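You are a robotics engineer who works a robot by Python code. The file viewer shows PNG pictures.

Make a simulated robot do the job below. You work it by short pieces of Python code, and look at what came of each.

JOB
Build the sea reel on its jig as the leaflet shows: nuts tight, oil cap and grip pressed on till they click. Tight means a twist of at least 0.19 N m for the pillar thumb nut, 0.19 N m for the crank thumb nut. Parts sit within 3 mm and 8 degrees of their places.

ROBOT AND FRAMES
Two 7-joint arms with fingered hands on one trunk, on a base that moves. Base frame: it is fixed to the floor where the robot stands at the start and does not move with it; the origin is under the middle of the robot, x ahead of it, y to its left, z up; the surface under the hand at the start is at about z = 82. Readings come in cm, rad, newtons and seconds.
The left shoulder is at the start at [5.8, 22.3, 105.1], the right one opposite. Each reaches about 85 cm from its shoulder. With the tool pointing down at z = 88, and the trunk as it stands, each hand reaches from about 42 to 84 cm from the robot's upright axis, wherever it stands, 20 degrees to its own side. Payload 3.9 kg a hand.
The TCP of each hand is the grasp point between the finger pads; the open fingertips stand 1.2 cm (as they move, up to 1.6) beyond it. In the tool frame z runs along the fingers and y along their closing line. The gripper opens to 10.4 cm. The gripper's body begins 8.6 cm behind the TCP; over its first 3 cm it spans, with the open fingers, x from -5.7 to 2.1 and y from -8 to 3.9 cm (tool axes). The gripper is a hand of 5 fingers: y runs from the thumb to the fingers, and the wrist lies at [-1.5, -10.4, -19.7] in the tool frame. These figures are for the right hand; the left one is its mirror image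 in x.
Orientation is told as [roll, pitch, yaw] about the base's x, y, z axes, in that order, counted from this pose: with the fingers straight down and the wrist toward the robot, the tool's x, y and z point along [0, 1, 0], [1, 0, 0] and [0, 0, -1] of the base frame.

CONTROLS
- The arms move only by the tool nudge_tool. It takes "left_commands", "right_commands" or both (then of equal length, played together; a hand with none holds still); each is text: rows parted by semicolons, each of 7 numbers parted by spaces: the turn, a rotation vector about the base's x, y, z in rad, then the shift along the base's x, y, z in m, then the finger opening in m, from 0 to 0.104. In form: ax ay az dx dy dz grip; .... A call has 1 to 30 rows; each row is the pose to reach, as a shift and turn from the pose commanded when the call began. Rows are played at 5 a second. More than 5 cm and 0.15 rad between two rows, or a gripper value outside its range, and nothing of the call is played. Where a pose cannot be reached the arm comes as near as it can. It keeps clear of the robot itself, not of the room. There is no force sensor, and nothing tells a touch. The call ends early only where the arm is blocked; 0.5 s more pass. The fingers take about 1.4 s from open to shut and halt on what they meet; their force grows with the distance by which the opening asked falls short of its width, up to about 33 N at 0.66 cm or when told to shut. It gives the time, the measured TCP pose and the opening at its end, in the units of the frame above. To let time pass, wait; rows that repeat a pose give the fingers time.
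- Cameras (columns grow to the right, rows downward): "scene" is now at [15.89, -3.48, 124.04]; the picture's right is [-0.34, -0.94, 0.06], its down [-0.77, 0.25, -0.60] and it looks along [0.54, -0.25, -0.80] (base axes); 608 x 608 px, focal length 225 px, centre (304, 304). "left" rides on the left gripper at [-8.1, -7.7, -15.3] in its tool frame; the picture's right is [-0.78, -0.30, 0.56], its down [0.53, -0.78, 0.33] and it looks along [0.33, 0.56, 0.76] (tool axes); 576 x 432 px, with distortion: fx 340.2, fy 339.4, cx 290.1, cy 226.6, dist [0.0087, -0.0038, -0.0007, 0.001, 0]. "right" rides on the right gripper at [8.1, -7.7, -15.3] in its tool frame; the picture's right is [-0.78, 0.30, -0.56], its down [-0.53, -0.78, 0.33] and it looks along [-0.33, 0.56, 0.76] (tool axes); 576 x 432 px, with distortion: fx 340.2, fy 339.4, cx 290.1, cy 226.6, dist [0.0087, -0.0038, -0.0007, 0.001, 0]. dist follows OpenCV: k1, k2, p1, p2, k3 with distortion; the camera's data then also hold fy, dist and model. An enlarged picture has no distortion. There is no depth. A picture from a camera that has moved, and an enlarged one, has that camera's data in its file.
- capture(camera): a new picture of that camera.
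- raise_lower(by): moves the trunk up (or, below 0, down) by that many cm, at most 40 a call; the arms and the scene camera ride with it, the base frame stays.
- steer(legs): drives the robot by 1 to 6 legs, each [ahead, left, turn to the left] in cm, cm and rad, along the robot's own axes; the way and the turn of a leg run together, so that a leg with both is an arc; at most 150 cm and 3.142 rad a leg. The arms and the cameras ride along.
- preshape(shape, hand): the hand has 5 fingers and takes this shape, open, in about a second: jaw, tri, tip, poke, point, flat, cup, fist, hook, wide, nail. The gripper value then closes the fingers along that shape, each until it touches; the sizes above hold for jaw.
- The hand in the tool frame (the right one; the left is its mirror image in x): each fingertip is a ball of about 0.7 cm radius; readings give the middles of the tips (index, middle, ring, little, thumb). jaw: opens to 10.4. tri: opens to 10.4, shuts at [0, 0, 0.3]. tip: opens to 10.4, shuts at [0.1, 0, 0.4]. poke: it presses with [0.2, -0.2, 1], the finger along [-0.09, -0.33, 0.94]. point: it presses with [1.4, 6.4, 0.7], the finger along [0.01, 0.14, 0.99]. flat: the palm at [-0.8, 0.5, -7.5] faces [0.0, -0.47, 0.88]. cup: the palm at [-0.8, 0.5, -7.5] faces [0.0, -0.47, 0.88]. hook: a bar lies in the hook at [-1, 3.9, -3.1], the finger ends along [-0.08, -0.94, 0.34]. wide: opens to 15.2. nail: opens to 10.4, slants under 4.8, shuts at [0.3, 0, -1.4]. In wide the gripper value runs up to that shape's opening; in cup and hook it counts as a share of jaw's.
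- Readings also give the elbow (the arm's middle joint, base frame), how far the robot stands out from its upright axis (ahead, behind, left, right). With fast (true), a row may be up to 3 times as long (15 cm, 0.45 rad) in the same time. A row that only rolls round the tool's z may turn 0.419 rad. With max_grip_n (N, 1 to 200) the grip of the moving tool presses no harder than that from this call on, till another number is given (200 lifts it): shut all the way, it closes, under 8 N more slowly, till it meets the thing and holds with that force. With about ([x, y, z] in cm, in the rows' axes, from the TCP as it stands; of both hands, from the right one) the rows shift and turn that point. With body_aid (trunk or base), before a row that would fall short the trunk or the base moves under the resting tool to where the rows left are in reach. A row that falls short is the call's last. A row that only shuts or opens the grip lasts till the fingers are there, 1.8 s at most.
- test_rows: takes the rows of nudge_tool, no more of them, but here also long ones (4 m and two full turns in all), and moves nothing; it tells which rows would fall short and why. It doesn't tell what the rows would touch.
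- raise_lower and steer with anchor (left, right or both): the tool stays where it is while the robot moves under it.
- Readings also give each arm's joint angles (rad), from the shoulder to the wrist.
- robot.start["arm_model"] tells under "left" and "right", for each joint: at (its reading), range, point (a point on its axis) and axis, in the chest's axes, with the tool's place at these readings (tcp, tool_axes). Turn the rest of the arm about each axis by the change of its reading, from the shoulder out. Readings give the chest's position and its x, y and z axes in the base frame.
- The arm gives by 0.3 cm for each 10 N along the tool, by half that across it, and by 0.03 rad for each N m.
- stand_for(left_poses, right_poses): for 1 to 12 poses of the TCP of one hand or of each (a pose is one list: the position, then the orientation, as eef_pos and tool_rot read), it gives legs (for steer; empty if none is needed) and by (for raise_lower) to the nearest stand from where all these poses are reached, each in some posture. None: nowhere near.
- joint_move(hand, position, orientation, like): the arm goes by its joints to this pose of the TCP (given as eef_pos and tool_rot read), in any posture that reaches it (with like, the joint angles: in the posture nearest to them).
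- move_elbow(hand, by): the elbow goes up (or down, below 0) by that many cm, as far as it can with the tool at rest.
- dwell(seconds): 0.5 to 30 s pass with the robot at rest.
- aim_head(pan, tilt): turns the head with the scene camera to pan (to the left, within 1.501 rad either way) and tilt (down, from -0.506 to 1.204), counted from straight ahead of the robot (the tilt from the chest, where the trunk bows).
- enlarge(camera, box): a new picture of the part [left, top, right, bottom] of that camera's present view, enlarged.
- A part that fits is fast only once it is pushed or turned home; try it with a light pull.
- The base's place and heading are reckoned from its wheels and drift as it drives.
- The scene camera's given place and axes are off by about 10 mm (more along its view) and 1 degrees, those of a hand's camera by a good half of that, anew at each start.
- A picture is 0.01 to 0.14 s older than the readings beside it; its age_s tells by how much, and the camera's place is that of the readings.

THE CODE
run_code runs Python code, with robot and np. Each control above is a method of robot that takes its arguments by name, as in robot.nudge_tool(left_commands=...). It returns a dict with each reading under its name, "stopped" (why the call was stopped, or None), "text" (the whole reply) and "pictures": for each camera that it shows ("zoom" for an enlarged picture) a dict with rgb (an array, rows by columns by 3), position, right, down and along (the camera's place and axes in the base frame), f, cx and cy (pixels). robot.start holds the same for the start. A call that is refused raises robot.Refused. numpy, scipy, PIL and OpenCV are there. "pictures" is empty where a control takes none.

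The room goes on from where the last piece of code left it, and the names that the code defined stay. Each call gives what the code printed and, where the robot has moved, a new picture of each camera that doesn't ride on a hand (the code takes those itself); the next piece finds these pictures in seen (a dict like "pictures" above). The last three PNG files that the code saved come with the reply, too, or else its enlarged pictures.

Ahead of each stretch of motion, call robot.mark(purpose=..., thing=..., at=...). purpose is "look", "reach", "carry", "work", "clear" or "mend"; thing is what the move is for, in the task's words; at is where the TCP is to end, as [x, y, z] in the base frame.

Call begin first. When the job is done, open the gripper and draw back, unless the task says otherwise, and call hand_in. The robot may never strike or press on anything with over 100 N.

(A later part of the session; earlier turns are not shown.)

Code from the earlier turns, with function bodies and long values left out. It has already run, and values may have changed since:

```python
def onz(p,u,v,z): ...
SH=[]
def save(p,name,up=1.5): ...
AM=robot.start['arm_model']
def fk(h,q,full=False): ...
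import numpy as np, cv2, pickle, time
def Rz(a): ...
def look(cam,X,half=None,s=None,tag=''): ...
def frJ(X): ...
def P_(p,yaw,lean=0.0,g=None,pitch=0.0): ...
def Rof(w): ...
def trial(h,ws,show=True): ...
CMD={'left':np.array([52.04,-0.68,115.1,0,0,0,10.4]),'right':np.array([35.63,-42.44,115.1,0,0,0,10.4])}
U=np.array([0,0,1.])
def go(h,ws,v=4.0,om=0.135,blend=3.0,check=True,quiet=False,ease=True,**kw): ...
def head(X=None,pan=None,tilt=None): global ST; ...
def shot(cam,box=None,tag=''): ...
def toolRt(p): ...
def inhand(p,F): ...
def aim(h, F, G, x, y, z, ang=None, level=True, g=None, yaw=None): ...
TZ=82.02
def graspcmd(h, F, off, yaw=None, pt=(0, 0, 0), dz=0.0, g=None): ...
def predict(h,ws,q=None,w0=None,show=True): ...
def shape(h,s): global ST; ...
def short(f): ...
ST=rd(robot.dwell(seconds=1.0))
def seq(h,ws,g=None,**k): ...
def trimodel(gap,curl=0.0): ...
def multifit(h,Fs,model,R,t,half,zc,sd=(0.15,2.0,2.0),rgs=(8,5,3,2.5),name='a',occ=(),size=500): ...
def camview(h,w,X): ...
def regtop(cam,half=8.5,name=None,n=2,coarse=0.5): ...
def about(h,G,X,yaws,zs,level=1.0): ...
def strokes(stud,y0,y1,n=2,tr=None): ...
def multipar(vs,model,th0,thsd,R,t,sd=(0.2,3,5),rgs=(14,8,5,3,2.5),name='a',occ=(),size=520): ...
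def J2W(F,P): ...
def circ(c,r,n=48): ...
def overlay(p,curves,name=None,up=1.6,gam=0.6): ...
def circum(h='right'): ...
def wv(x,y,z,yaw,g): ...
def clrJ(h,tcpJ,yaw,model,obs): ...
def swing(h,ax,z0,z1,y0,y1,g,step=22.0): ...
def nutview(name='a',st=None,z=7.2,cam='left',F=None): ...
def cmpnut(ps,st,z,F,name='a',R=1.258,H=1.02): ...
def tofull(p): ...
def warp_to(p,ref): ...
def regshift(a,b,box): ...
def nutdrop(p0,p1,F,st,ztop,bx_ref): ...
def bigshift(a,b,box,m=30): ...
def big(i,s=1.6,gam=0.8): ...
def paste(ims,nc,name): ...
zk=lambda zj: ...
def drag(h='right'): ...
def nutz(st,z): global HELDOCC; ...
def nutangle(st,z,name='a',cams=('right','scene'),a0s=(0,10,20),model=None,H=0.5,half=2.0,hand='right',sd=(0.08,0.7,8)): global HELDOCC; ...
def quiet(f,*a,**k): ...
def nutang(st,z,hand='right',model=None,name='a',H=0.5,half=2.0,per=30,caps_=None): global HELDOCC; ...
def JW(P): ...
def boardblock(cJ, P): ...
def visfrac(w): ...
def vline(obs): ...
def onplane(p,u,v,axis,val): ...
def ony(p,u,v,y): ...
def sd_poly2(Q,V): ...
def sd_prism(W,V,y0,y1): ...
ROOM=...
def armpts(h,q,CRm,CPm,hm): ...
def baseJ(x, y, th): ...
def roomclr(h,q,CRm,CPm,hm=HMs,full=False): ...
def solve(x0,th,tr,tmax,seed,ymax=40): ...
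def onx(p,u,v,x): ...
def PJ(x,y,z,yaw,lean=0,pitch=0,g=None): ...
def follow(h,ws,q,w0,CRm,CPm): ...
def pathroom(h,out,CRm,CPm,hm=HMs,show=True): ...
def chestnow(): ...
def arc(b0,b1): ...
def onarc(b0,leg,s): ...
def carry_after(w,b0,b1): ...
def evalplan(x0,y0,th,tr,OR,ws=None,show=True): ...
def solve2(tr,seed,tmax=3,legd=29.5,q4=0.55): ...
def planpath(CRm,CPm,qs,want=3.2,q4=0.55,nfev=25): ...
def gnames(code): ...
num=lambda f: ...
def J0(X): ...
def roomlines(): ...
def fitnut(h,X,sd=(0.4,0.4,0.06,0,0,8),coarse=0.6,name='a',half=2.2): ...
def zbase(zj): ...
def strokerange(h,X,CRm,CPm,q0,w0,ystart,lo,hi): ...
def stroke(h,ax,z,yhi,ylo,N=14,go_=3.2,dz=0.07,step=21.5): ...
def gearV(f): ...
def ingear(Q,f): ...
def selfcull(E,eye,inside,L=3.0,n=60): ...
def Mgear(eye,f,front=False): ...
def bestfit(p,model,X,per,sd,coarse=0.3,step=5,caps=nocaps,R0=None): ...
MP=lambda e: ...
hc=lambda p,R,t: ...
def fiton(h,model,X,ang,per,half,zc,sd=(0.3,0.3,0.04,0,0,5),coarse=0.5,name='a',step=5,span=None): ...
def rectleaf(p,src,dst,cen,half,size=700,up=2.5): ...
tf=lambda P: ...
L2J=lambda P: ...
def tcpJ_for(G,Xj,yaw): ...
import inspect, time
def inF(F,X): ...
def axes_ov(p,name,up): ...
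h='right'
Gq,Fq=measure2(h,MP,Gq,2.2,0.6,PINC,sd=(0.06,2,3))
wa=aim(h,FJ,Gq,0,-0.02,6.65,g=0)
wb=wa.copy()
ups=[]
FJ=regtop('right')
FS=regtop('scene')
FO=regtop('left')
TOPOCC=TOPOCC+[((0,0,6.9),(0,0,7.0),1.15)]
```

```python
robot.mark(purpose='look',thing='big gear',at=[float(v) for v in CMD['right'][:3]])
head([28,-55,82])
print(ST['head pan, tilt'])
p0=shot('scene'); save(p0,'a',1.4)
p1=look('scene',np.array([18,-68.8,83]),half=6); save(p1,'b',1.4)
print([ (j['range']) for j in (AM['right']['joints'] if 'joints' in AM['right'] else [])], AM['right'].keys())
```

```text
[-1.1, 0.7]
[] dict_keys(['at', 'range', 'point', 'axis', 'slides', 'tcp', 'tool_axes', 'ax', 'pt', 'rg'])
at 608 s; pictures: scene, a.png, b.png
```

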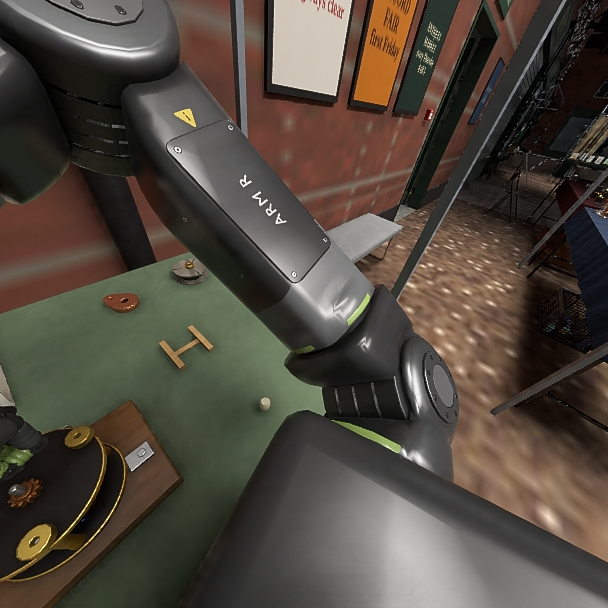

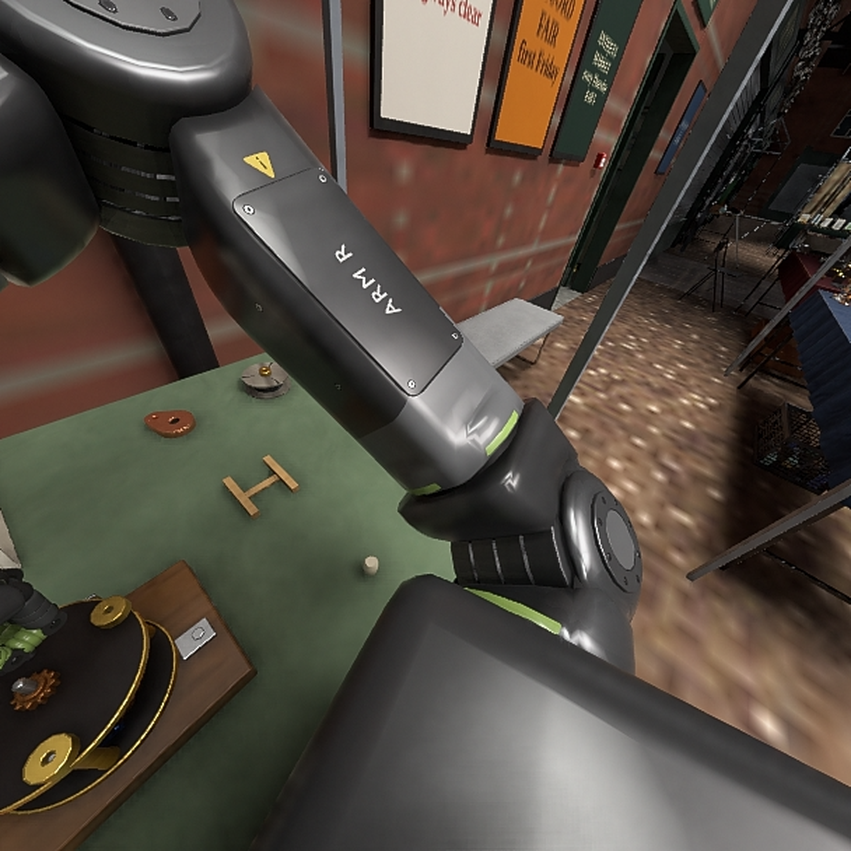

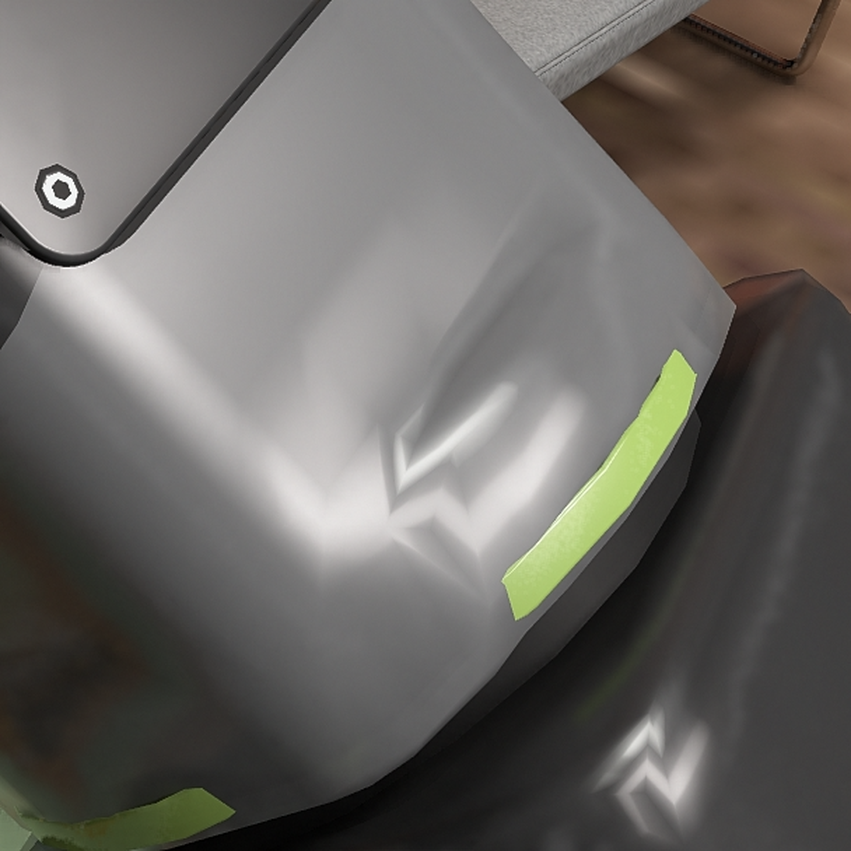

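```python
print(np.round(AM['right']['range'],2).tolist())
RG={k:np.array(AM[k]['range'],float) for k in ('left','right')}
def evalpath(h,ws,q=None,w0=None):
    q=np.array(ST[h+'_joint angles']) if q is None else q
    w0=CMD[h] if w0 is None else w0
    C,c=chestnow()
    out=follow(h,ws,q,w0,C,c)
    ok=all(o[2] for o in out)
    Q=np.array([o[1] for o in out])
    mar=np.minimum(Q-RG[h][:,0],RG[h][:,1]-Q).min(0)
    return ok,mar,out
t0=time.time()
for yaw in (-30,0,30,60,90,110,130,150,170):
    for via in ((46,-32),(50,-38)):
        ym=(-53+yaw)/2+10
        ws=[wv(40,-12,100,-45,3),wv(via[0],via[1],99,ym,3),wv(34,-60,96,yaw,3),wv(18,-68.8,90,yaw,3),wv(18,-68.8,84,yaw,3)]
        ok,mar,out=evalpath('right',ws)
        best=pathroom('right',out[::2],*chestnow(),show=False)
        print(yaw,via,ok,mar.round(2),out[-1][1].round(2),{k:best[k][:2] for k in ('poleR','board')})
print(time.time()-t0)
```

```text
[[-1.15, 2.97], [-0.4, 2.57], [-2.57, 2.57], [0.03, 2.51], [-2.86, 2.86], [-2.01, 2.01], [-3.0, 3.0]]
-30 (46, -32) True [0.41 0.03 0.47 0.21 1.03 0.27 0.34] [ 2.34  2.53 -1.79  2.05  1.17 -1.31  0.  ] {'poleR': (5.0, 'wrist'), 'board': (21.6, 'hand')}
-30 (50, -38) True [0.41 0.03 0.45 0.31 1.03 0.27 0.34] [ 2.34  2.53 -1.79  2.05  1.17 -1.31  0.  ] {'poleR': (5.0, 'wrist'), 'board': (21.3, 'hand')}
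0 (46, -32) True [0.46 0.1  0.54 0.23 1.03 0.27 0.34] [ 2.48  2.47 -1.76  1.84  1.45 -1.51 -0.63] {'poleR': (-0.2, 'wrist'), 'board': (21.5, 'hand')}
0 (50, -38) True [0.46 0.1  0.51 0.34 1.03 0.27 0.34] [ 2.48  2.47 -1.76  1.84  1.45 -1.51 -0.63] {'poleR': (-0.2, 'wrist'), 'board': (21.1, 'hand')}
30 (46, -32) True [0.51 0.25 0.59 0.25 1.03 0.25 0.34] [ 2.43  2.31 -1.81  1.61  1.7  -1.66 -1.14] {'poleR': (-2.1, 'fore'), 'board': (21.3, 'hand')}
30 (50, -38) True [0.52 0.25 0.56 0.31 1.03 0.25 0.34] [ 2.43  2.31 -1.81  1.61  1.7  -1.66 -1.14] {'poleR': (-2.1, 'fore'), 'board': (21.0, 'hand')}
60 (46, -32) True [0.6  0.44 0.63 0.24 0.8  0.08 0.34] [ 2.34  2.13 -1.9   1.42  1.86 -1.83 -1.61] {'poleR': (-1.4, 'fore'), 'board': (21.2, 'hand')}
60 (50, -38) True [0.61 0.44 0.6  0.29 0.8  0.08 0.34] [ 2.34  2.13 -1.9   1.42  1.87 -1.82 -1.61] {'poleR': (-1.4, 'fore'), 'board': (20.9, 'hand')}
90 (46, -32) True [0.61 0.45 0.66 0.23 0.65 0.03 0.34] [ 1.85  1.91 -1.83  1.31  2.09 -1.82 -2.13] {'poleR': (0.5, 'fore'), 'board': (21.0, 'hand')}
90 (50, -38) True [0.61 0.45 0.63 0.28 0.65 0.03 0.34] [ 1.85  1.91 -1.83  1.31  2.09 -1.82 -2.13] {'poleR': (0.5, 'fore'), 'board': (20.7, 'hand')}
110 (46, -32) False [0.03 0.45 0.03 0.23 0.56 0.03 0.34] [ 0.8   1.85 -1.2   1.32  2.31 -1.7  -2.56] {'poleR': (3.2, 'fore'), 'board': (20.9, 'hand')}
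110 (50, -38) False [0.03 0.45 0.03 0.27 0.56 0.03 0.34] [ 0.8   1.85 -1.2   1.32  2.31 -1.7  -2.56] {'poleR': (3.2, 'fore'), 'board': (20.6, 'hand')}
130 (46, -32) False [0.08 0.45 0.03 0.22 0.56 0.03 0.22] [ 0.63  1.83 -1.03  1.37  2.16 -1.75 -2.79] {'poleR': (5.0, 'fore'), 'board': (20.8, 'hand')}
130 (50, -38) False [0.15 0.45 0.03 0.26 0.56 0.03 0.22] [ 0.63  1.83 -1.03  1.37  2.16 -1.75 -2.79] {'poleR': (5.0, 'fore'), 'board': (20.5, 'hand')}
150 (46, -32) False [0.16 0.45 0.03 0.22 0.54 0.03 0.03] [ 0.73  1.81 -1.04  1.47  1.94 -1.82 -2.97] {'poleR': (6.0, 'upper'), 'board': (20.7, 'hand')}
150 (50, -38) False [0.16 0.45 0.03 0.26 0.53 0.03 0.03] [ 0.73  1.81 -1.04  1.47  1.94 -1.82 -2.97] {'poleR': (6.0, 'upper'), 'board': (20.4, 'hand')}
170 (46, -32) False [0.44 0.45 0.03 0.22 0.53 0.03 0.03] [ 1.4   1.78 -1.52  1.72  1.63 -1.98 -2.97] {'poleR': (5.9, 'upper'), 'board': (20.6, 'hand')}
170 (50, -38) False [0.47 0.45 0.03 0.25 0.52 0.03 0.03] [ 1.4   1.78 -1.52  1.72  1.63 -1.98 -2.97] {'poleR': (5.9, 'upper'), 'board': (20.3, 'hand')}
7.554271459579468
at 608 s; pictures: none, as the robot has not moved
```

```python
for yaw in (-50,-40,-30,-20):
  for via in ((50,-36),(54,-38)):
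    ws=[wv(42,-12,100,-45,3),wv(via[0],via[1],98,-25,3),wv(38,-62,95,yaw+5,3),wv(18,-68.8,90,yaw,3),wv(18,-68.8,84,yaw,3)]
    ok,mar,out=evalpath('right',ws)
    best=pathroom('right',out[::2],*chestnow(),show=False)
    C,c=chestnow(); P=fk('right',out[-1][1],True)[2]@C.T+c
    print(yaw,via,ok,mar.round(2),'elbow',P[3].round(),best['poleR'][:2],trial('right',ws,show=False)[1][:150])
```

```text
-50 (50, -36) True [0.46 0.03 0.43 0.33 1.03 0.27 0.34] elbow [-15. -49.  92.] (5.1, 'upper') every row is in reach
-50 (54, -38) True [0.46 0.03 0.42 0.33 1.03 0.27 0.34] elbow [-15. -49.  92.] (5.1, 'upper') every row is in reach
-40 (50, -36) True [0.46 0.03 0.44 0.37 1.03 0.27 0.34] elbow [-16. -49.  94.] (5.1, 'upper') every row is in reach
-40 (54, -38) True [0.46 0.03 0.43 0.37 1.03 0.27 0.34] elbow [-16. -49.  94.] (5.1, 'upper') every row is in reach
-30 (50, -36) True [0.46 0.03 0.44 0.38 1.03 0.27 0.34] elbow [-15. -49.  93.] (5.0, 'wrist') every row is in reach
-30 (54, -38) True [0.46 0.03 0.44 0.42 1.03 0.27 0.34] elbow [-15. -49.  93.] (5.0, 'wrist') every row is in reach
-20 (50, -36) True [0.45 0.03 0.45 0.38 1.03 0.27 0.34] elbow [-13. -49.  91.] (3.2, 'wrist') every row is in reach
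-20 (54, -38) True [0.46 0.03 0.44 0.45 1.03 0.27 0.34] elbow [-13. -49.  91.] (3.2, 'wrist') every row is in reach
at 608 s; pictures: scene
```

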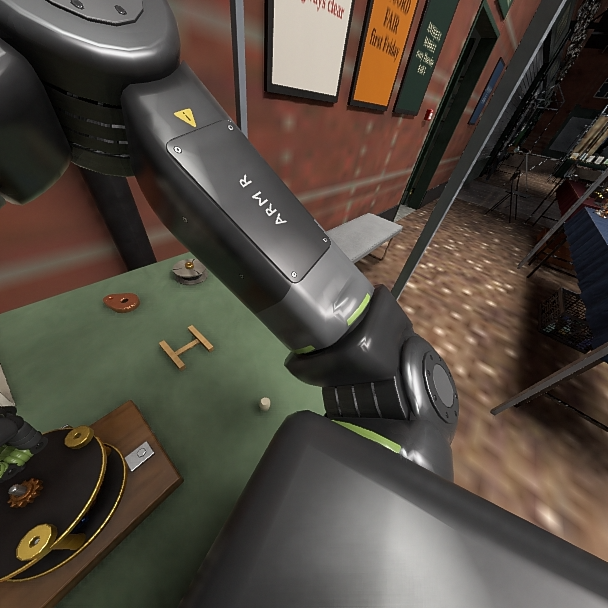

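```python
pb_=frJ(np.array([-13.4,-75.6,0.]))[:2]; print(pb_)
line=np.array([[pb_[0],pb_[1],z] for z in np.arange(70,150,1.0)])
cv=[(line,(255,0,0))]
for d in ((2.5,0),(-2.5,0)):
    cv.append((line+[d[0],d[1],0],(0,255,0)))
cv.append((circ([18,-68.8,82],2.5),(255,255,0)))
overlay(p0,cv,'a',up=1.5)
```

```text
[  3.564 -77.017]
at 608 s; pictures: a.png
```

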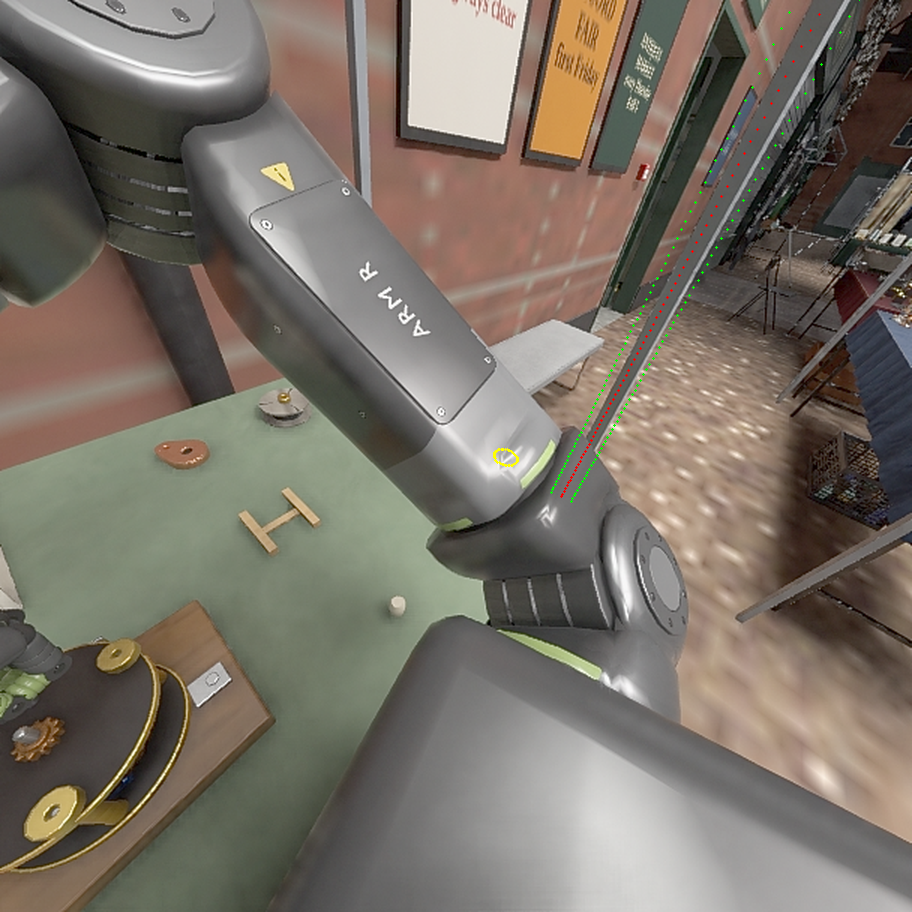

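```python
h='right'
ws=[wv(42,-12,100,-45,3),wv(51,-36,98,-28,3),wv(38,-60,96,-35,3)]
for X in ([18,-68.8,83],[22.7,-49.8,85],[59.3,-67.9,83]):
    print(camview(h,ws[-1],np.array(X))[0])
robot.mark(purpose='reach',thing='big gear',at=[38,-60,96])
go(h,ws,blend=8)
p0=shot('scene'); save(p0,'a',1.3)
p1=shot('right'); save(p1,'b',1.5)
```

```text
[[338. 546.  39.]]
[[ 65. 663.  30.]]
[[245. 119.  41.]]
right t 612.1 at [ 38.01 -60.25  96.07 -34.43  -0.17   0.     2.99] err [ 0.01 -0.25  0.07  0.57 -0.17  0.  ] q [ 2.54  1.8  -2.03  2.08  1.1  -1.55  0.8 ] elbow [  2. -62. 104.]
   tips [[0.23, 2.28, -1.34], [-0.89, -0.35, -4.77], [-2.51, -0.65, -5.47], [-3.59, -0.94, -6.19], [0.18, -2.24, -1.39]] chest [1.54, -7.42, 109.08]
at 612 s; pictures: scene, a.png, b.png
```

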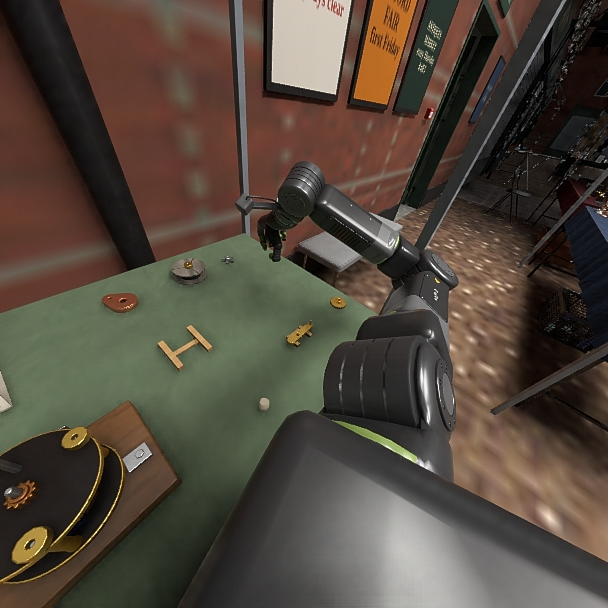

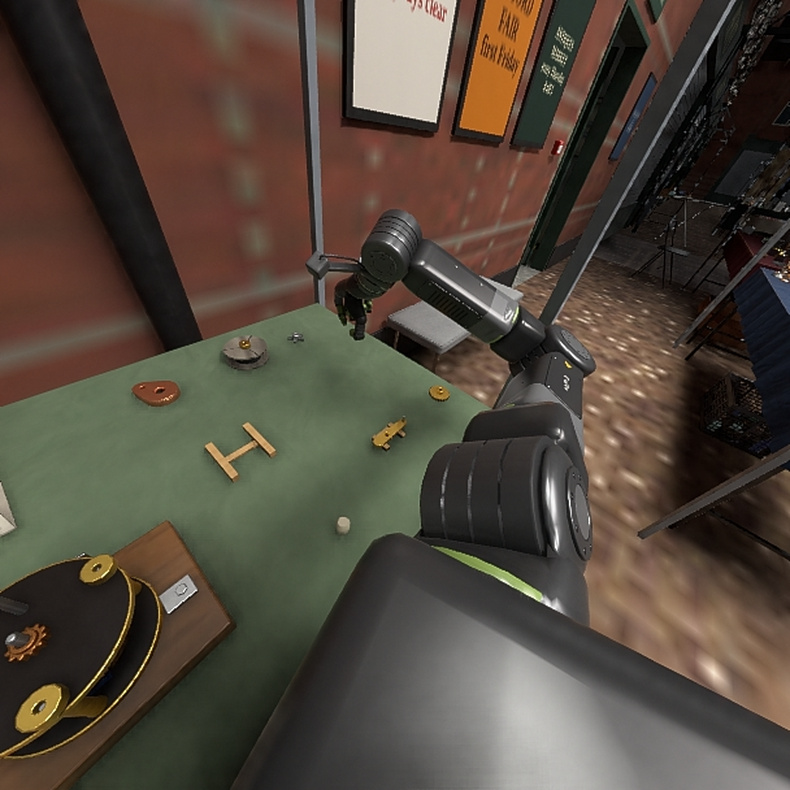

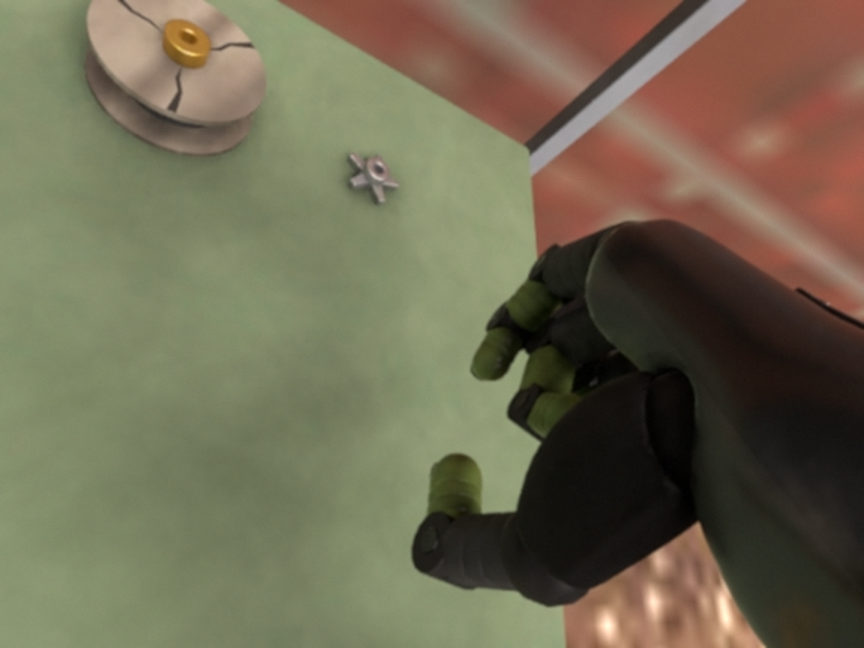

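```python
Xg=onz(p0,338,302,82.6); print(Xg)
pg_s=look('scene',Xg,half=4); save(pg_s,'a',1.4)
Xc=onz(p0,300,334,85); print(Xc)
pcr_s=look('scene',Xc,half=7); save(pcr_s,'b',1.4)
Xs=onz(p1,373/1.5,176/1.5,82.6); print(Xs)
pst_r=look('right',Xs,half=3.2); save(pst_r,'c',1.5)
pst_s=look('scene',Xs,half=3.2)
pcv_s=look('scene',onz(p0,120,301,83),half=5)
pgr_s=look('scene',onz(p0,264,404,83),half=3)
```

```text
[ 17.923 -69.408  82.6  ]
[ 21.721 -49.719  85.   ]
[ 59.371 -67.867  82.6  ]
at 612 s; pictures: a.png, b.png, c.png
```

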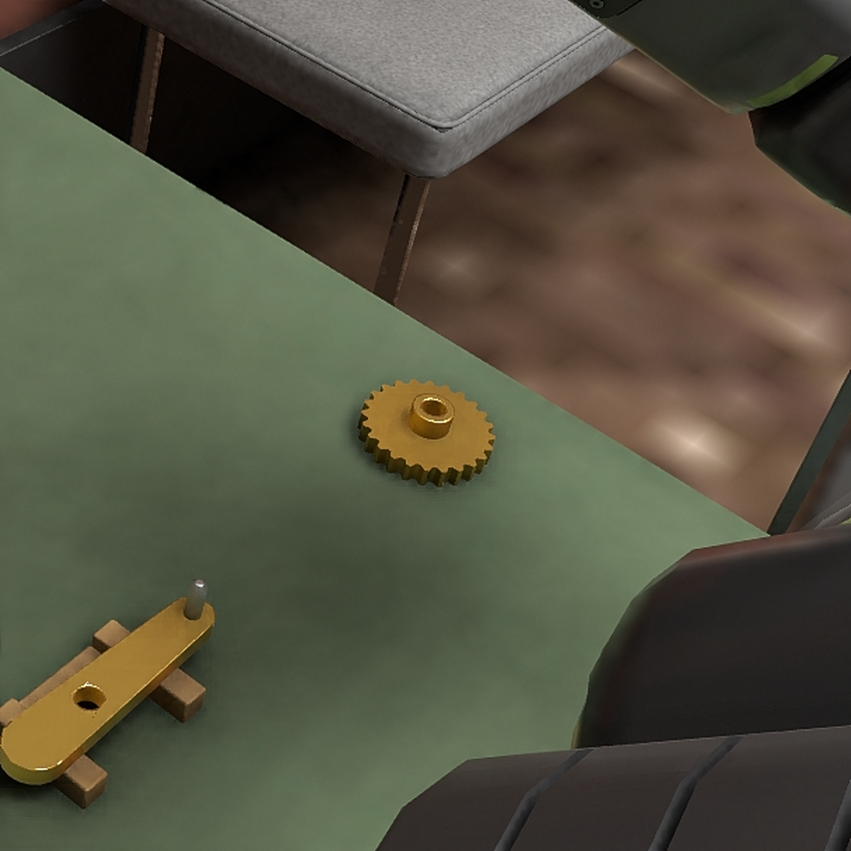

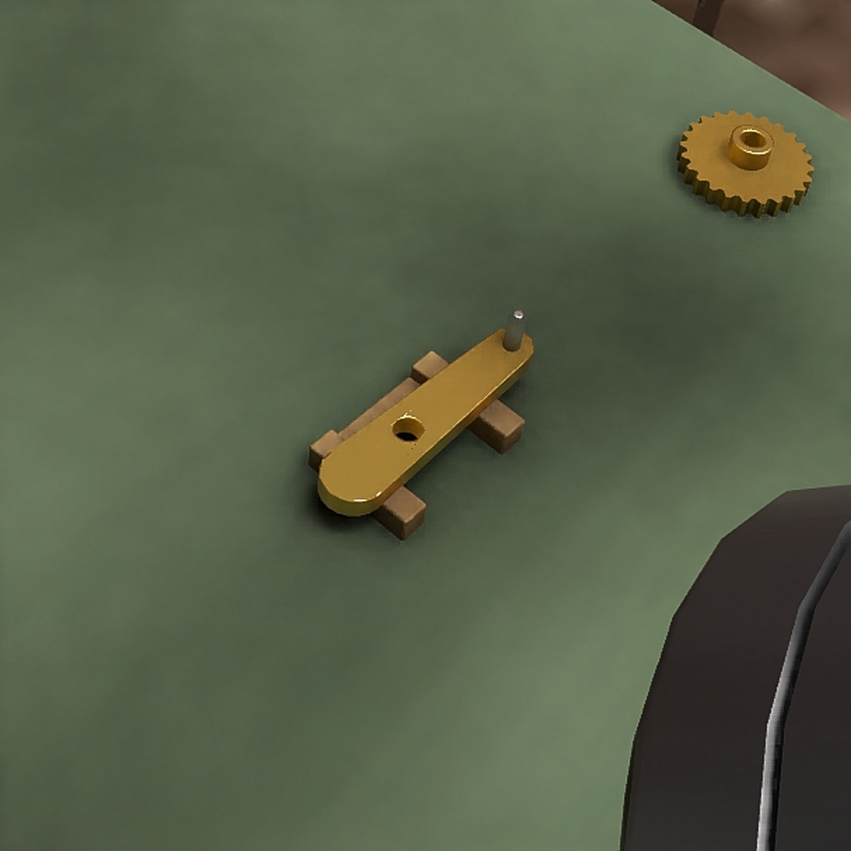

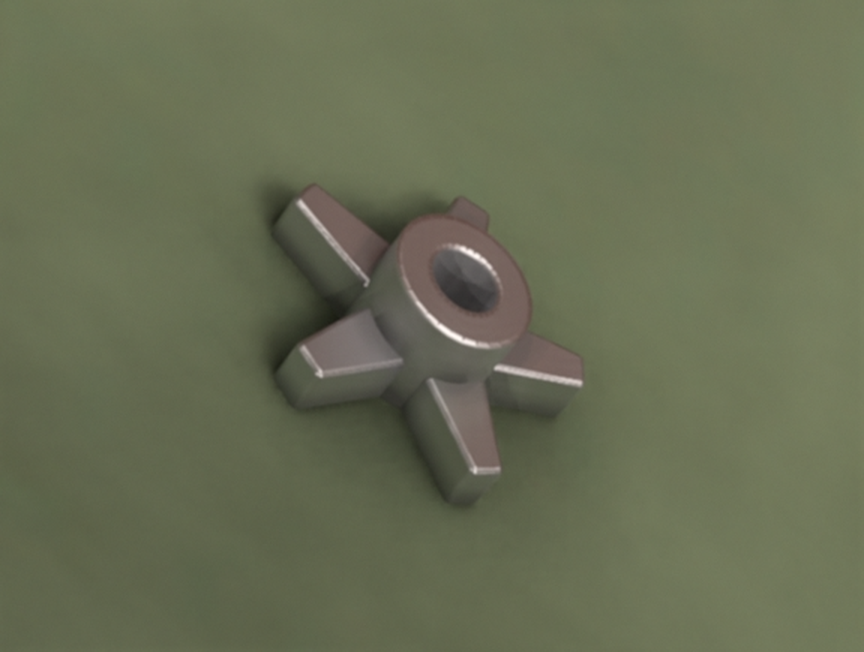

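```python
print(short(Mgear)[:1500])
print(short(trimodel)[:900])
for yaw in (-50,-40):
    ws=[wv(26,-67,93,yaw,3),wv(18.5,-69,89.5,yaw,3)]
    ok,mar,out=evalpath(h,ws+[wv(17.9,-69.4,83.9,yaw,3)])
    best=pathroom(h,out[::2],*chestnow(),show=False)
    print(yaw,ok,mar.round(2),best['poleR'],best['table'],trial(h,ws+[wv(17.9,-69.4,83.9,yaw,3)],show=False)[1][:100],camview(h,ws[-1],Xg)[0])
```

```text
gearV + NULL f call1 =>V; len + NULL V call1 =>n; L0 =>E; L0 =>vis; range + NULL n call1 get_iter for_iter =>i; V, i [] V, i 1 + n % [] =>b, a; b, a - =>e, vis; .append + NULL|self np .array + NULL|self e 1 [] e 0 [] unary_negative L2 call1 eye None 2 binary_slice a - @ 0 > call1 pop_top i 2 % 0 bool(==) if_false 3 jump_forward 1 =>m; vis -1 [] to_bool if_false E .append + NULL|self segn + NULL L0 a list_extend 0 list_append L0 b list_extend 0 list_append m call3 call1 pop_top front to_bool if_false E .append + NULL|self segn + NULL L0 a list_extend f 'H' [] list_append L0 b list_extend f 'H' [] list_append m call3 call1 pop_top jump_backward jump_backward E .append + NULL|self segn + NULL L0 a list_extend f 'H' [] list_append L0 b list_extend f 'H' [] list_append m call3 call1 pop_top jump_backward end_for pop_top range + NULL n call1 get_iter for_iter =>i; vis, i [] vis, i 1 - [] bool(!=) if_true jump_backward i 4 % (1, 2) contains_op if_true jump_backward E .append + NULL|self segn + NULL L0 V, i [] list_extend 0.08 list_append L0 V, i [] list_extend f 'H' [] 0.08 - list_append 4 call3 call1 pop_top jump_backward end_for pop_top np .arctan2 + NULL|self eye 1 [] eye 0 [] call2 =>b; E ringn + NULL 0 0 f 'Hh' [] L3 f 'rh' [] 36 call3 ringn + NULL 0 0 f 'Hh' [] L3 f 'rb' [] 24 call3 ringn + NULL 0 0 f 'H' [] L3 f 'rh' [] 12 b 1.2 - b 1.2 + call5 L3 rod + NULL (0, 0) f 'rh'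 [] f 'H' [] 0.05 + f 'Hh' [] 0.05 - eye 4 False call7 + += =>E; f .items + NULL|self call0 get_iter k v s
handmodel + NULL gap call1 unpack_sequence =>P, r; P .copy + NULL|self call0 =>P, r; .copy + NULL|self call0 =>r; P None 27 binary_slice .copy + NULL|self call0 =>I; np .linspace + NULL|self 1 0 27 call3 None None : None L2 [] =>s; I, s L0 (0.88, -0.25, 0) list_extend * + P None 27 store_slice I .copy + NULL|self call0 =>Mi; -0.9 Mi None None : 0 L2 store_subscr Mi None None : 1 L2 copy copy [] 0.25 s None None : 0 L2 [] * -= swap swap store_subscr Mi, P 54 81 store_slice r None 27 binary_slice r 54 81 store_slice P, r L2 RET;
-50 True [0.43 0.03 0.55 0.33 1.78 0.32 2.19] (5.7, 'upper', [15.0, -51.0, 96.0]) (1.8, 'upper', [-1.0, -64.0, 87.0]) every row is in reach [[244. 315.  25.]]
-40 True [0.43 0.03 0.55 0.38 1.78 0.38 2.21] (5.8, 'upper', [15.0, -51.0, 96.0]) (1.4, 'upper', [-1.0, -64.0, 87.0]) every row is in reach [[243. 316.  25.]]
at 612 s; pictures: scene
```

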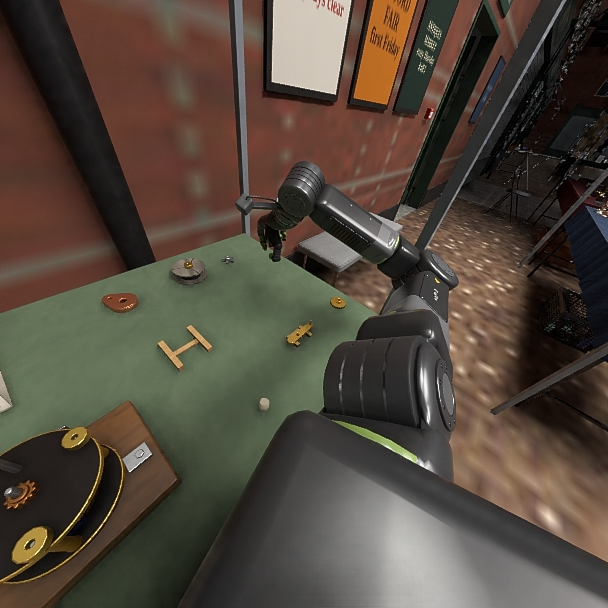

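```python
ws=[wv(26,-67,93,-42,3),wv(18.5,-69,89.5,-45,3)]
robot.mark(purpose='reach',thing='big gear',at=[18.5,-69,89.5])
go(h,ws,blend=6)
shape(h,'tri')
pg_r=look('right',Xg,half=3.3); save(pg_r,'a',1.6)
p0=shot('scene'); save(p0,'b',1.3)
```

```text
right t 614.6 at [ 18.53 -69.27  89.65 -44.46  -0.34   0.06   2.99] err [ 0.03 -0.27  0.15  0.54 -0.34  0.06] q [ 2.46  2.44 -1.69  2.14  1.01 -1.6   0.31] elbow [-12. -52.  92.]
   tips [[0.23, 2.28, -1.34], [-0.89, -0.35, -4.77], [-2.51, -0.65, -5.47], [-3.59, -0.94, -6.19], [0.18, -2.24, -1.39]] chest [1.58, -7.29, 109.1]
at 616 s; pictures: scene, a.png, b.png
```

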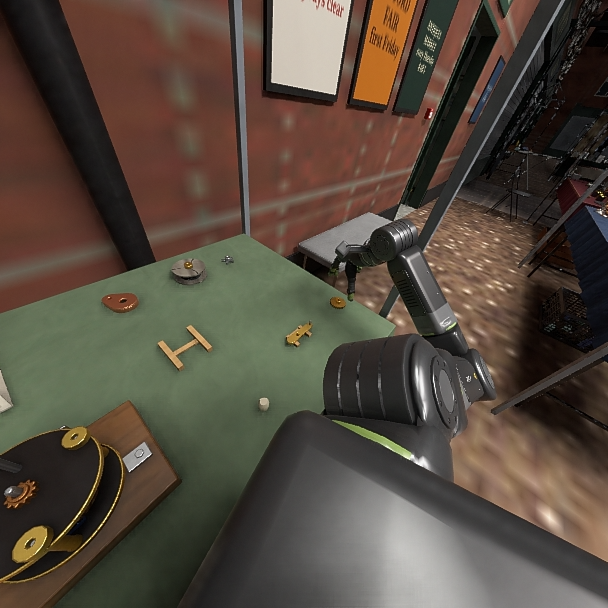

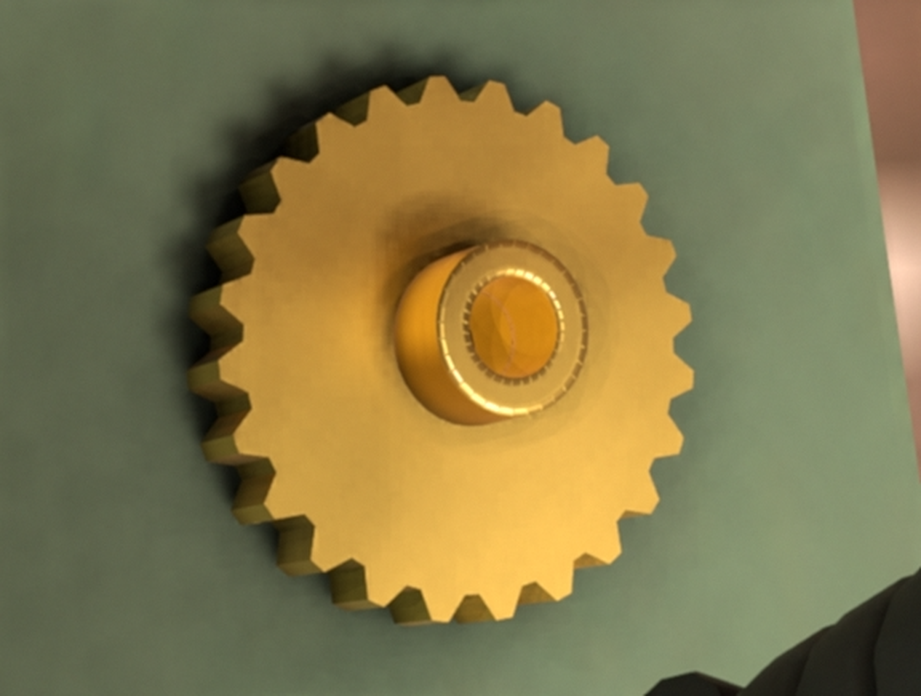

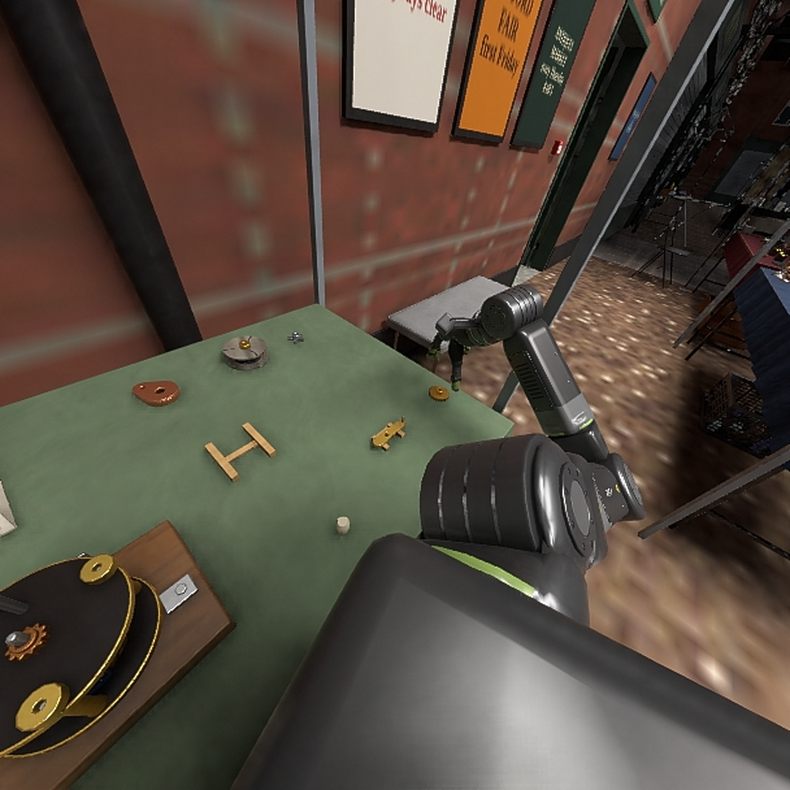

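```python
GR=dict(n=24,Rt=2.52,Rr=2.28,wt=0.06,wr=0.2,H=0.8,rh=0.8,Hh=1.8,rb=0.46)
# initial from the top face
tips=np.array([(435,76),(691,310),(441,620),(222,298)])/1.6
Wt=np.array([onz(pg_r,u,v,TZ+0.8) for u,v in tips]); 
allt=np.array([(435,76),(496,82),(552,103),(603,140),(643,190),(673,248),(691,310),(693,378),(682,442),(656,507),(614,558),(563,596),(503,618),(441,620),(378,603),(320,568),(269,513),(238,447),(221,375),(222,298),(242,224),(276,163),(324,117),(381,87)])/1.6
Wt=np.array([onz(pg_r,u,v,TZ+0.8) for u,v in allt]); c=Wt.mean(0); rr=np.linalg.norm(Wt-c,axis=1)
an=np.degrees(np.arctan2(*(Wt-c)[:,[1,0]].T))%15
print(c,rr.round(2),an.round(1))
a0=np.degrees(np.angle(np.exp(1j*np.radians(an*24)).mean()))/24
GR['Rt']=rr.mean(); GR['Rr']=rr.mean()-0.22
Fm=multipar([pg_r],lambda eye,f: Mgear(eye,f),GR,dict(Rt=0.05,Rr=0.05,wt=0.03,wr=0.03,H=0.1,Hh=0.2,rh=0.05,rb=0.03),Rz(np.radians(a0)),np.r_[c[:2],TZ],sd=(0.05,1,3),rgs=(10,6,4,3,2.5),name='a',size=800)
```

```text
[ 17.982 -69.408  82.82 ] [2.53 2.52 2.53 2.53 2.51 2.52 2.54 2.52 2.52 2.53 2.51 2.51 2.52 2.52 2.52 2.53 2.54 2.52 2.52 2.52 2.52 2.53 2.53 2.53] [3.8 3.5 3.6 3.3 3.3 3.2 3.7 3.5 3.9 3.2 2.9 2.9 2.8 3.3 3.5 3.8 3.3 3.9 4.3 3.9 3.1 3.1 2.9 2.4]
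t [ 17.99 -69.42  82.03] rpy [0.1 0.  3.2] q [('right', 0.23, 298)] sd [0.   0.02 0.04 0.35 0.23 0.1 ]
{'Rt': 2.527, 'Rr': 2.29, 'wt': 0.082, 'wr': 0.225, 'H': 0.781, 'Hh': 1.626, 'rh': 0.798, 'rb': 0.495}
at 616 s; pictures: a.png
```

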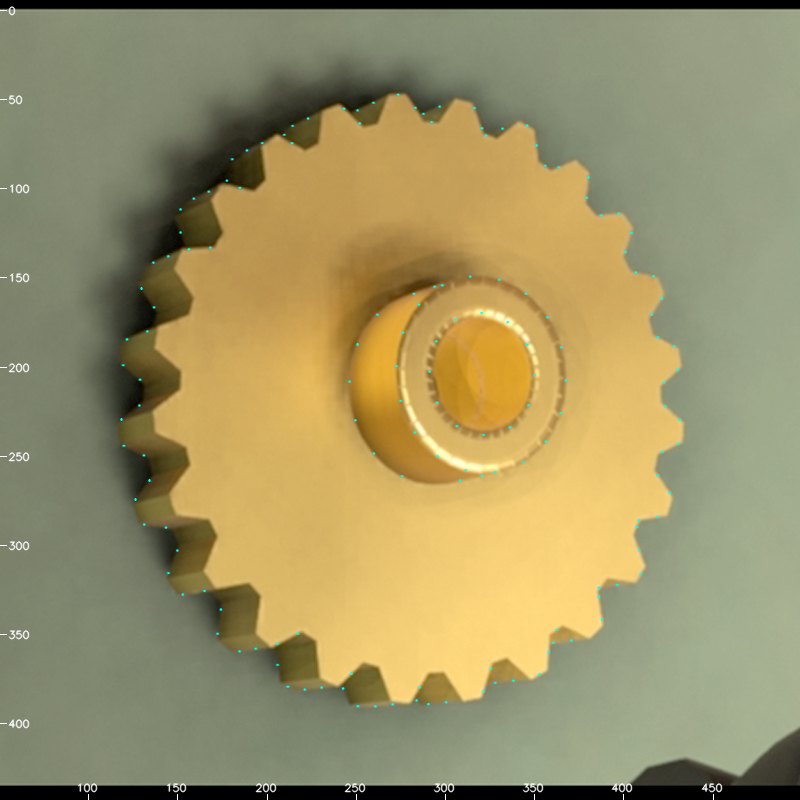

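```python
GR.update(dict(Rt=2.527,Rr=2.29,wt=0.082,wr=0.225,H=0.79,Hh=1.63,rh=0.8,rb=0.49))
MG=lambda e: Mgear(e,GR)
seen_=set()
for p in SH:
    s=p.get('st',{})
    for hh in ('right','left'):
        if s.get(hh+'_shape') in ('tri','nail'):
            key=(hh,s[hh+'_shape'],round(s[hh+'_finger_gap'],1))
            if key not in seen_:
                seen_.add(key); ft=s[hh+'_fingertips']; print(key,ft[0],ft[1],ft[4])
print(short(graspcmd)[:1200])
```

```text
('right', 'nail', 2.6) [0.23, 1.92, -1.41] [-0.83, -0.44, -4.73] [0.13, -2.08, -1.49]
('right', 'nail', 1.2) [0.42, 1.19, -1.38] [-0.93, -0.3, -4.88] [0.28, -1.51, -1.48]
('right', 'nail', 2.2) [0.28, 1.72, -1.58] [-0.88, -0.38, -5.29] [0.21, -1.59, -1.66]
('right', 'nail', 1.8) [0.28, 1.51, -1.55] [-0.92, -0.35, -5.58] [0.14, -1.3, -1.55]
('right', 'nail', 1.4) [0.29, 1.44, -1.47] [-0.91, -0.31, -5.42] [0.29, -1.35, -1.5]
('right', 'nail', 1.3) [0.32, 1.31, -1.47] [-0.79, -0.36, -5.58] [0.33, -1.34, -1.55]
('right', 'nail', 2.1) [0.39, 1.69, -1.5] [-0.83, -0.26, -5.5] [0.27, -1.87, -1.53]
('right', 'nail', 2.7) [0.22, 1.96, -1.34] [-0.91, -0.46, -4.79] [0.18, -2.11, -1.46]
('right', 'nail', 1.1) [0.34, 1.19, -1.34] [-0.8, -0.39, -5.55] [0.3, -1.38, -1.55]
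('left', 'nail', 4.4) [-0.08, 2.93, -1.38] [0.95, -0.35, -4.68] [-0.05, -3.02, -1.53]
('left', 'nail', 2.6) [-0.31, 1.67, -1.45] [0.9, -0.44, -5.42] [-0.21, -2.53, -1.45]
('left', 'nail', 2.5) [-0.2, 1.68, -1.36] [0.9, -0.44, -5.42] [-0.21, -2.53, -1.45]
('left', 'nail', 3.9) [-0.21, 2.74, -1.38] [0.92, -0.41, -4.71] [-0.24, -2.7, -1.46]
('left', 'nail', 3.1) [-0.24, 2.19, -1.4] [0.92, -0.41, -4.71] [-0.22, -2.27, -1.46]
('right', 'nail', 1.0) [0.3, 1.03, -1.33] [-0.78, -0.42, -5.43] [0.36, -1.42, -1.53]
('right', 'nail', 0.8) [0.24, 1.08, -1.29] [-0.74, -0.2, -5.89] [0.15, -1.4, -1.45]
('right', 'nail', 2.9) [0.18, 1.91, -1.41] [-0.88, -0.41, -4.82] [0.3, -2.18, -1.63]
('right', 'tri', 10.3) [0.83, 5.75, 0.33] [-0.83, 5.92, 0.47] [0.04, -5.88, 0.15]
('right', 'tri', 4.8) [0.89, 3.0, 0.37] [-0.87, 3.05, 0.42] [-0.03, -3.18, 0.38]
('right', 'tri', 3.4) [0.89, 2.36, 0.34] [-0.81, 2.28, 0.37] [0.03, -2.49, 0.24]
('right', 'tri', 1.3) [0.96, 1.31, 0.38] [-0.99, 1.39, 0.39] [-0.03, -1.71, 0.27]
('right', 'tri', 3.6) [0.79, 2.49, 0.42] [-0.93, 2.46, 0.4] [-0.01, -2.64, 0.25]
('right', 'tri', 3.1) [0.82, 2.27, 0.34] [-0.91, 2.14, 0.4] [-0.04, -2.34, 0.28]
('right', 'tri', 2.4) [0.85, 1.89, 0.38] [-0.9, 1.95, 0.32] [0.01, -2.01, 0.33]
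('right', 'tri', 0.5) [0.76, 1.11, 0.47] [-0.95, 1.1, 0.4] [-0.06, -0.98, 0.3]
('right', 'tri', 0.6) [0.74, 1.04, 0.32] [-0.84, 0.95, 0.41] [-0.16, -1.03, 0.29]
('right', 'tri', 2.0) [0.87, 1.75, 0.47] [-0.87, 1.79, 0.47] [-0.18, -1.96, 0.43]
('right', 'tri', 2.6) [0.73, 2.2, 0.41] [-0.74, 2.13, 0.39] [0.01, -2.28, 0.43]
('right', 'tri', 4.0) [0.81, 2.41, 0.38] [-0.9, 2.45, 0.33] [0.08, -2.35, 0.21]
('right', 'tri', 3.2) [0.79, 2.37, 0.42] [-0.94, 2.38, 0.35] [0.07, -2.46, 0.28]
('right', 'tri', 1.6) [0.81, 1.47, 0.47] [-0.92, 1.18, 0.4] [0.03, -1.81, 0.37]
('right', 'tri', 1.5) [0.84, 1.57, 0.48] [-0.88, 1.2, 0.38] [0.03, -1.67, 0.29]
('right', 'tri', 1.4) [1.09, 1.53, 0.35] [-1.02, 1.07, 0.39] [-0.01, -1.77, 0.3]
('right', 'tri', 1.8) [0.88, 1.44, 0.39] [-1.04, 1.38, 0.36] [-0.11, -1.69, 0.25]
('right', 'tri', 1.7) [0.84, 1.5, 0.42] [-1.0, 1.51, 0.47] [-0.11, -1.69, 0.25]
('right', 'tri', 1.2) [0.99, 1.1, 0.28] [-0.96, 1.31, 0.34] [-0.55, -1.27, 0.18]
('right', 'tri', 3.3) [0.95, 2.34, 0.44] [-0.81, 2.42, 0.42] [-0.02, -2.3, 0.33]
('right', 'tri', 1.9) [0.85, 1.69, 0.35] [-0.95, 1.61, 0.45] [-0.02, -1.51, 0.33]
('right', 'tri', 0.8) [0.88, 1.26, 0.3] [-1.24, 0.4, 0.11] [-1.19, -0.45, -0.05]
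('right', 'tri', 1.1) [0.87, 1.16, 0.3] [-1.03, 0.97, 0.29] [0.01, -1.3, 0.1]
('right', 'tri', 3.5) [0.88, 2.26, 0.42] [-0.91, 2.32, 0.34] [0.01, -2.47, 0.28]
('right', 'tri', 3.7) [0.85, 2.47, 0.42] [-0.86, 2.52, 0.35] [-0.03, -2.59, 0.33]
('right', 'tri', 0.9) [0.7, 0.58, 0.22] [-0.96, 1.34, 0.35] [1.13, 0.17, -0.29]
('right', 'tri', 3.8) [0.88, 2.49, 0.36] [-0.94, 2.45, 0.37] [-0.13, -2.66, 0.23]
('right', 'nail', 3.1) [0.33, 1.84, -1.58] [-0.9, -0.32, -4.79] [0.06, -2.18, -1.6]
('right', 'nail', 4.0) [0.2, 2.65, -1.46] [-0.93, -0.36, -4.73] [0.13, -2.78, -1.54]
('right', 'nail', 1.7) [0.28, 1.47, -1.31] [-0.92, -0.36, -5.09] [0.35, -1.72, -1.53]
('right', 'nail', 1.5) [0.28, 1.47, -1.31] [-0.82, -0.27, -5.73] [0.35, -1.72, -1.53]
('right', 'nail', 3.0) [0.23, 2.28, -1.34] [-0.89, -0.35, -4.77] [0.18, -2.24, -1.39]
('right', 'tri', 9.5) [0.84, 5.61, 0.42] [-0.84, 5.37, 0.47] [0.19, -5.8, 0.27]
toolRt + NULL F 'views' [] 0 [] call1 unpack_sequence =>Rt, tt; F 'cmd' [] =>c, yaw; if_not_none 0 jump_forward yaw, c 3 [] - =>d; Rz + NULL np .radians + NULL|self d call1 call1 =>dR; F 'R' [] np .array + NULL|self pt float call2 @ F 't' [] + dR, Rt @ np .array + NULL|self off float call2 @ - =>td; P_ + NULL c None 3 binary_slice td + tt - dz U * + c 3 [] d + c 4 [] g, c 5 [] call5 RET;
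at 616 s; pictures: none, as the robot has not moved
```

```python
Fm['cmd']=pg_r['cmd'][h].copy()
Fg=dict(Fm); Fg['t']=Fm['t'].copy(); Fg['t'][2]=TZ
def graspcmd2(h,F,off,yaw,lean,pitch,g,dz=0.0,pt=(0,0,0)):
    # tool pose that has the part point pt at tool offset off, corrected by the present command error
    Rt,tt=toolRt(F['views'][0]); c=F['cmd']
    w=P_(c[:3],yaw,lean,g,pitch)
    Rn=Rof(w)@Rof(c).T@Rt
    td=F['R']@np.array(pt,float)+F['t']-Rn@np.array(off,float)
    w[:3]=c[:3]+td-tt+dz*U
    return w
Rt_,tt_=toolRt(pg_r); print(tt_.round(2),CMD[h], np.round(Rt_,3))
OFFG=(0,-0.1,1.81)
w1=graspcmd2(h,Fg,OFFG,-45,0,-2,3.6,dz=1.3); print(w1.round(2))
robot.mark(purpose='reach',thing='big gear',at=[float(v) for v in w1[:3]])
go(h,[w1],v=2.0)
seq(h,[w1]) if ST[h+'_finger_gap']>4 else None
Fg2=fiton(h,MG,Fg['t'],3.2,15,3.3,0.8,sd=(0.2,0.2,0.04,0,0,2),coarse=0.3,span=3)
print(inhand(Fg2['views'][0],Fg2)[1].round(2))
```

```text
[ 18.62 -69.32  89.46] [ 18.5 -69.   89.5 -45.    0.    0.   10.4] [[ 0.7    0.714 -0.007]
 [ 0.714 -0.7   -0.003]
 [-0.008 -0.003 -1.   ]]
[ 17.91 -69.12  85.17 -45.     0.    -2.     3.6 ]
right t 617.4 at [ 17.92 -69.43  85.24 -44.4   -0.4   -1.78   3.77] err [ 0.01 -0.31  0.07  0.6  -0.4   0.22] q [ 2.46  2.56 -1.78  2.15  0.94 -1.45  0.26] elbow [-14. -49.  90.]
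   tips [[0.8, 2.47, 0.44], [-0.87, 2.57, 0.41], [-2.5, -0.7, -5.6], [-3.73, -0.92, -6.22], [-0.02, -2.77, 0.19]] chest [1.52, -7.31, 109.32]
t [ 18.02 -69.45  82.04] rpy [0. 0. 3.] q (0.26, 256, 256) sd [0.   0.02 0.03 0.   0.   0.14]
part [ 18.02 -69.45  82.04] [0. 0. 3.] (0.26, 256, 256) in tool [ 0.03 -0.03  3.13]
[ 0.03 -0.03  3.13]
at 617 s; pictures: scene, a.png
```

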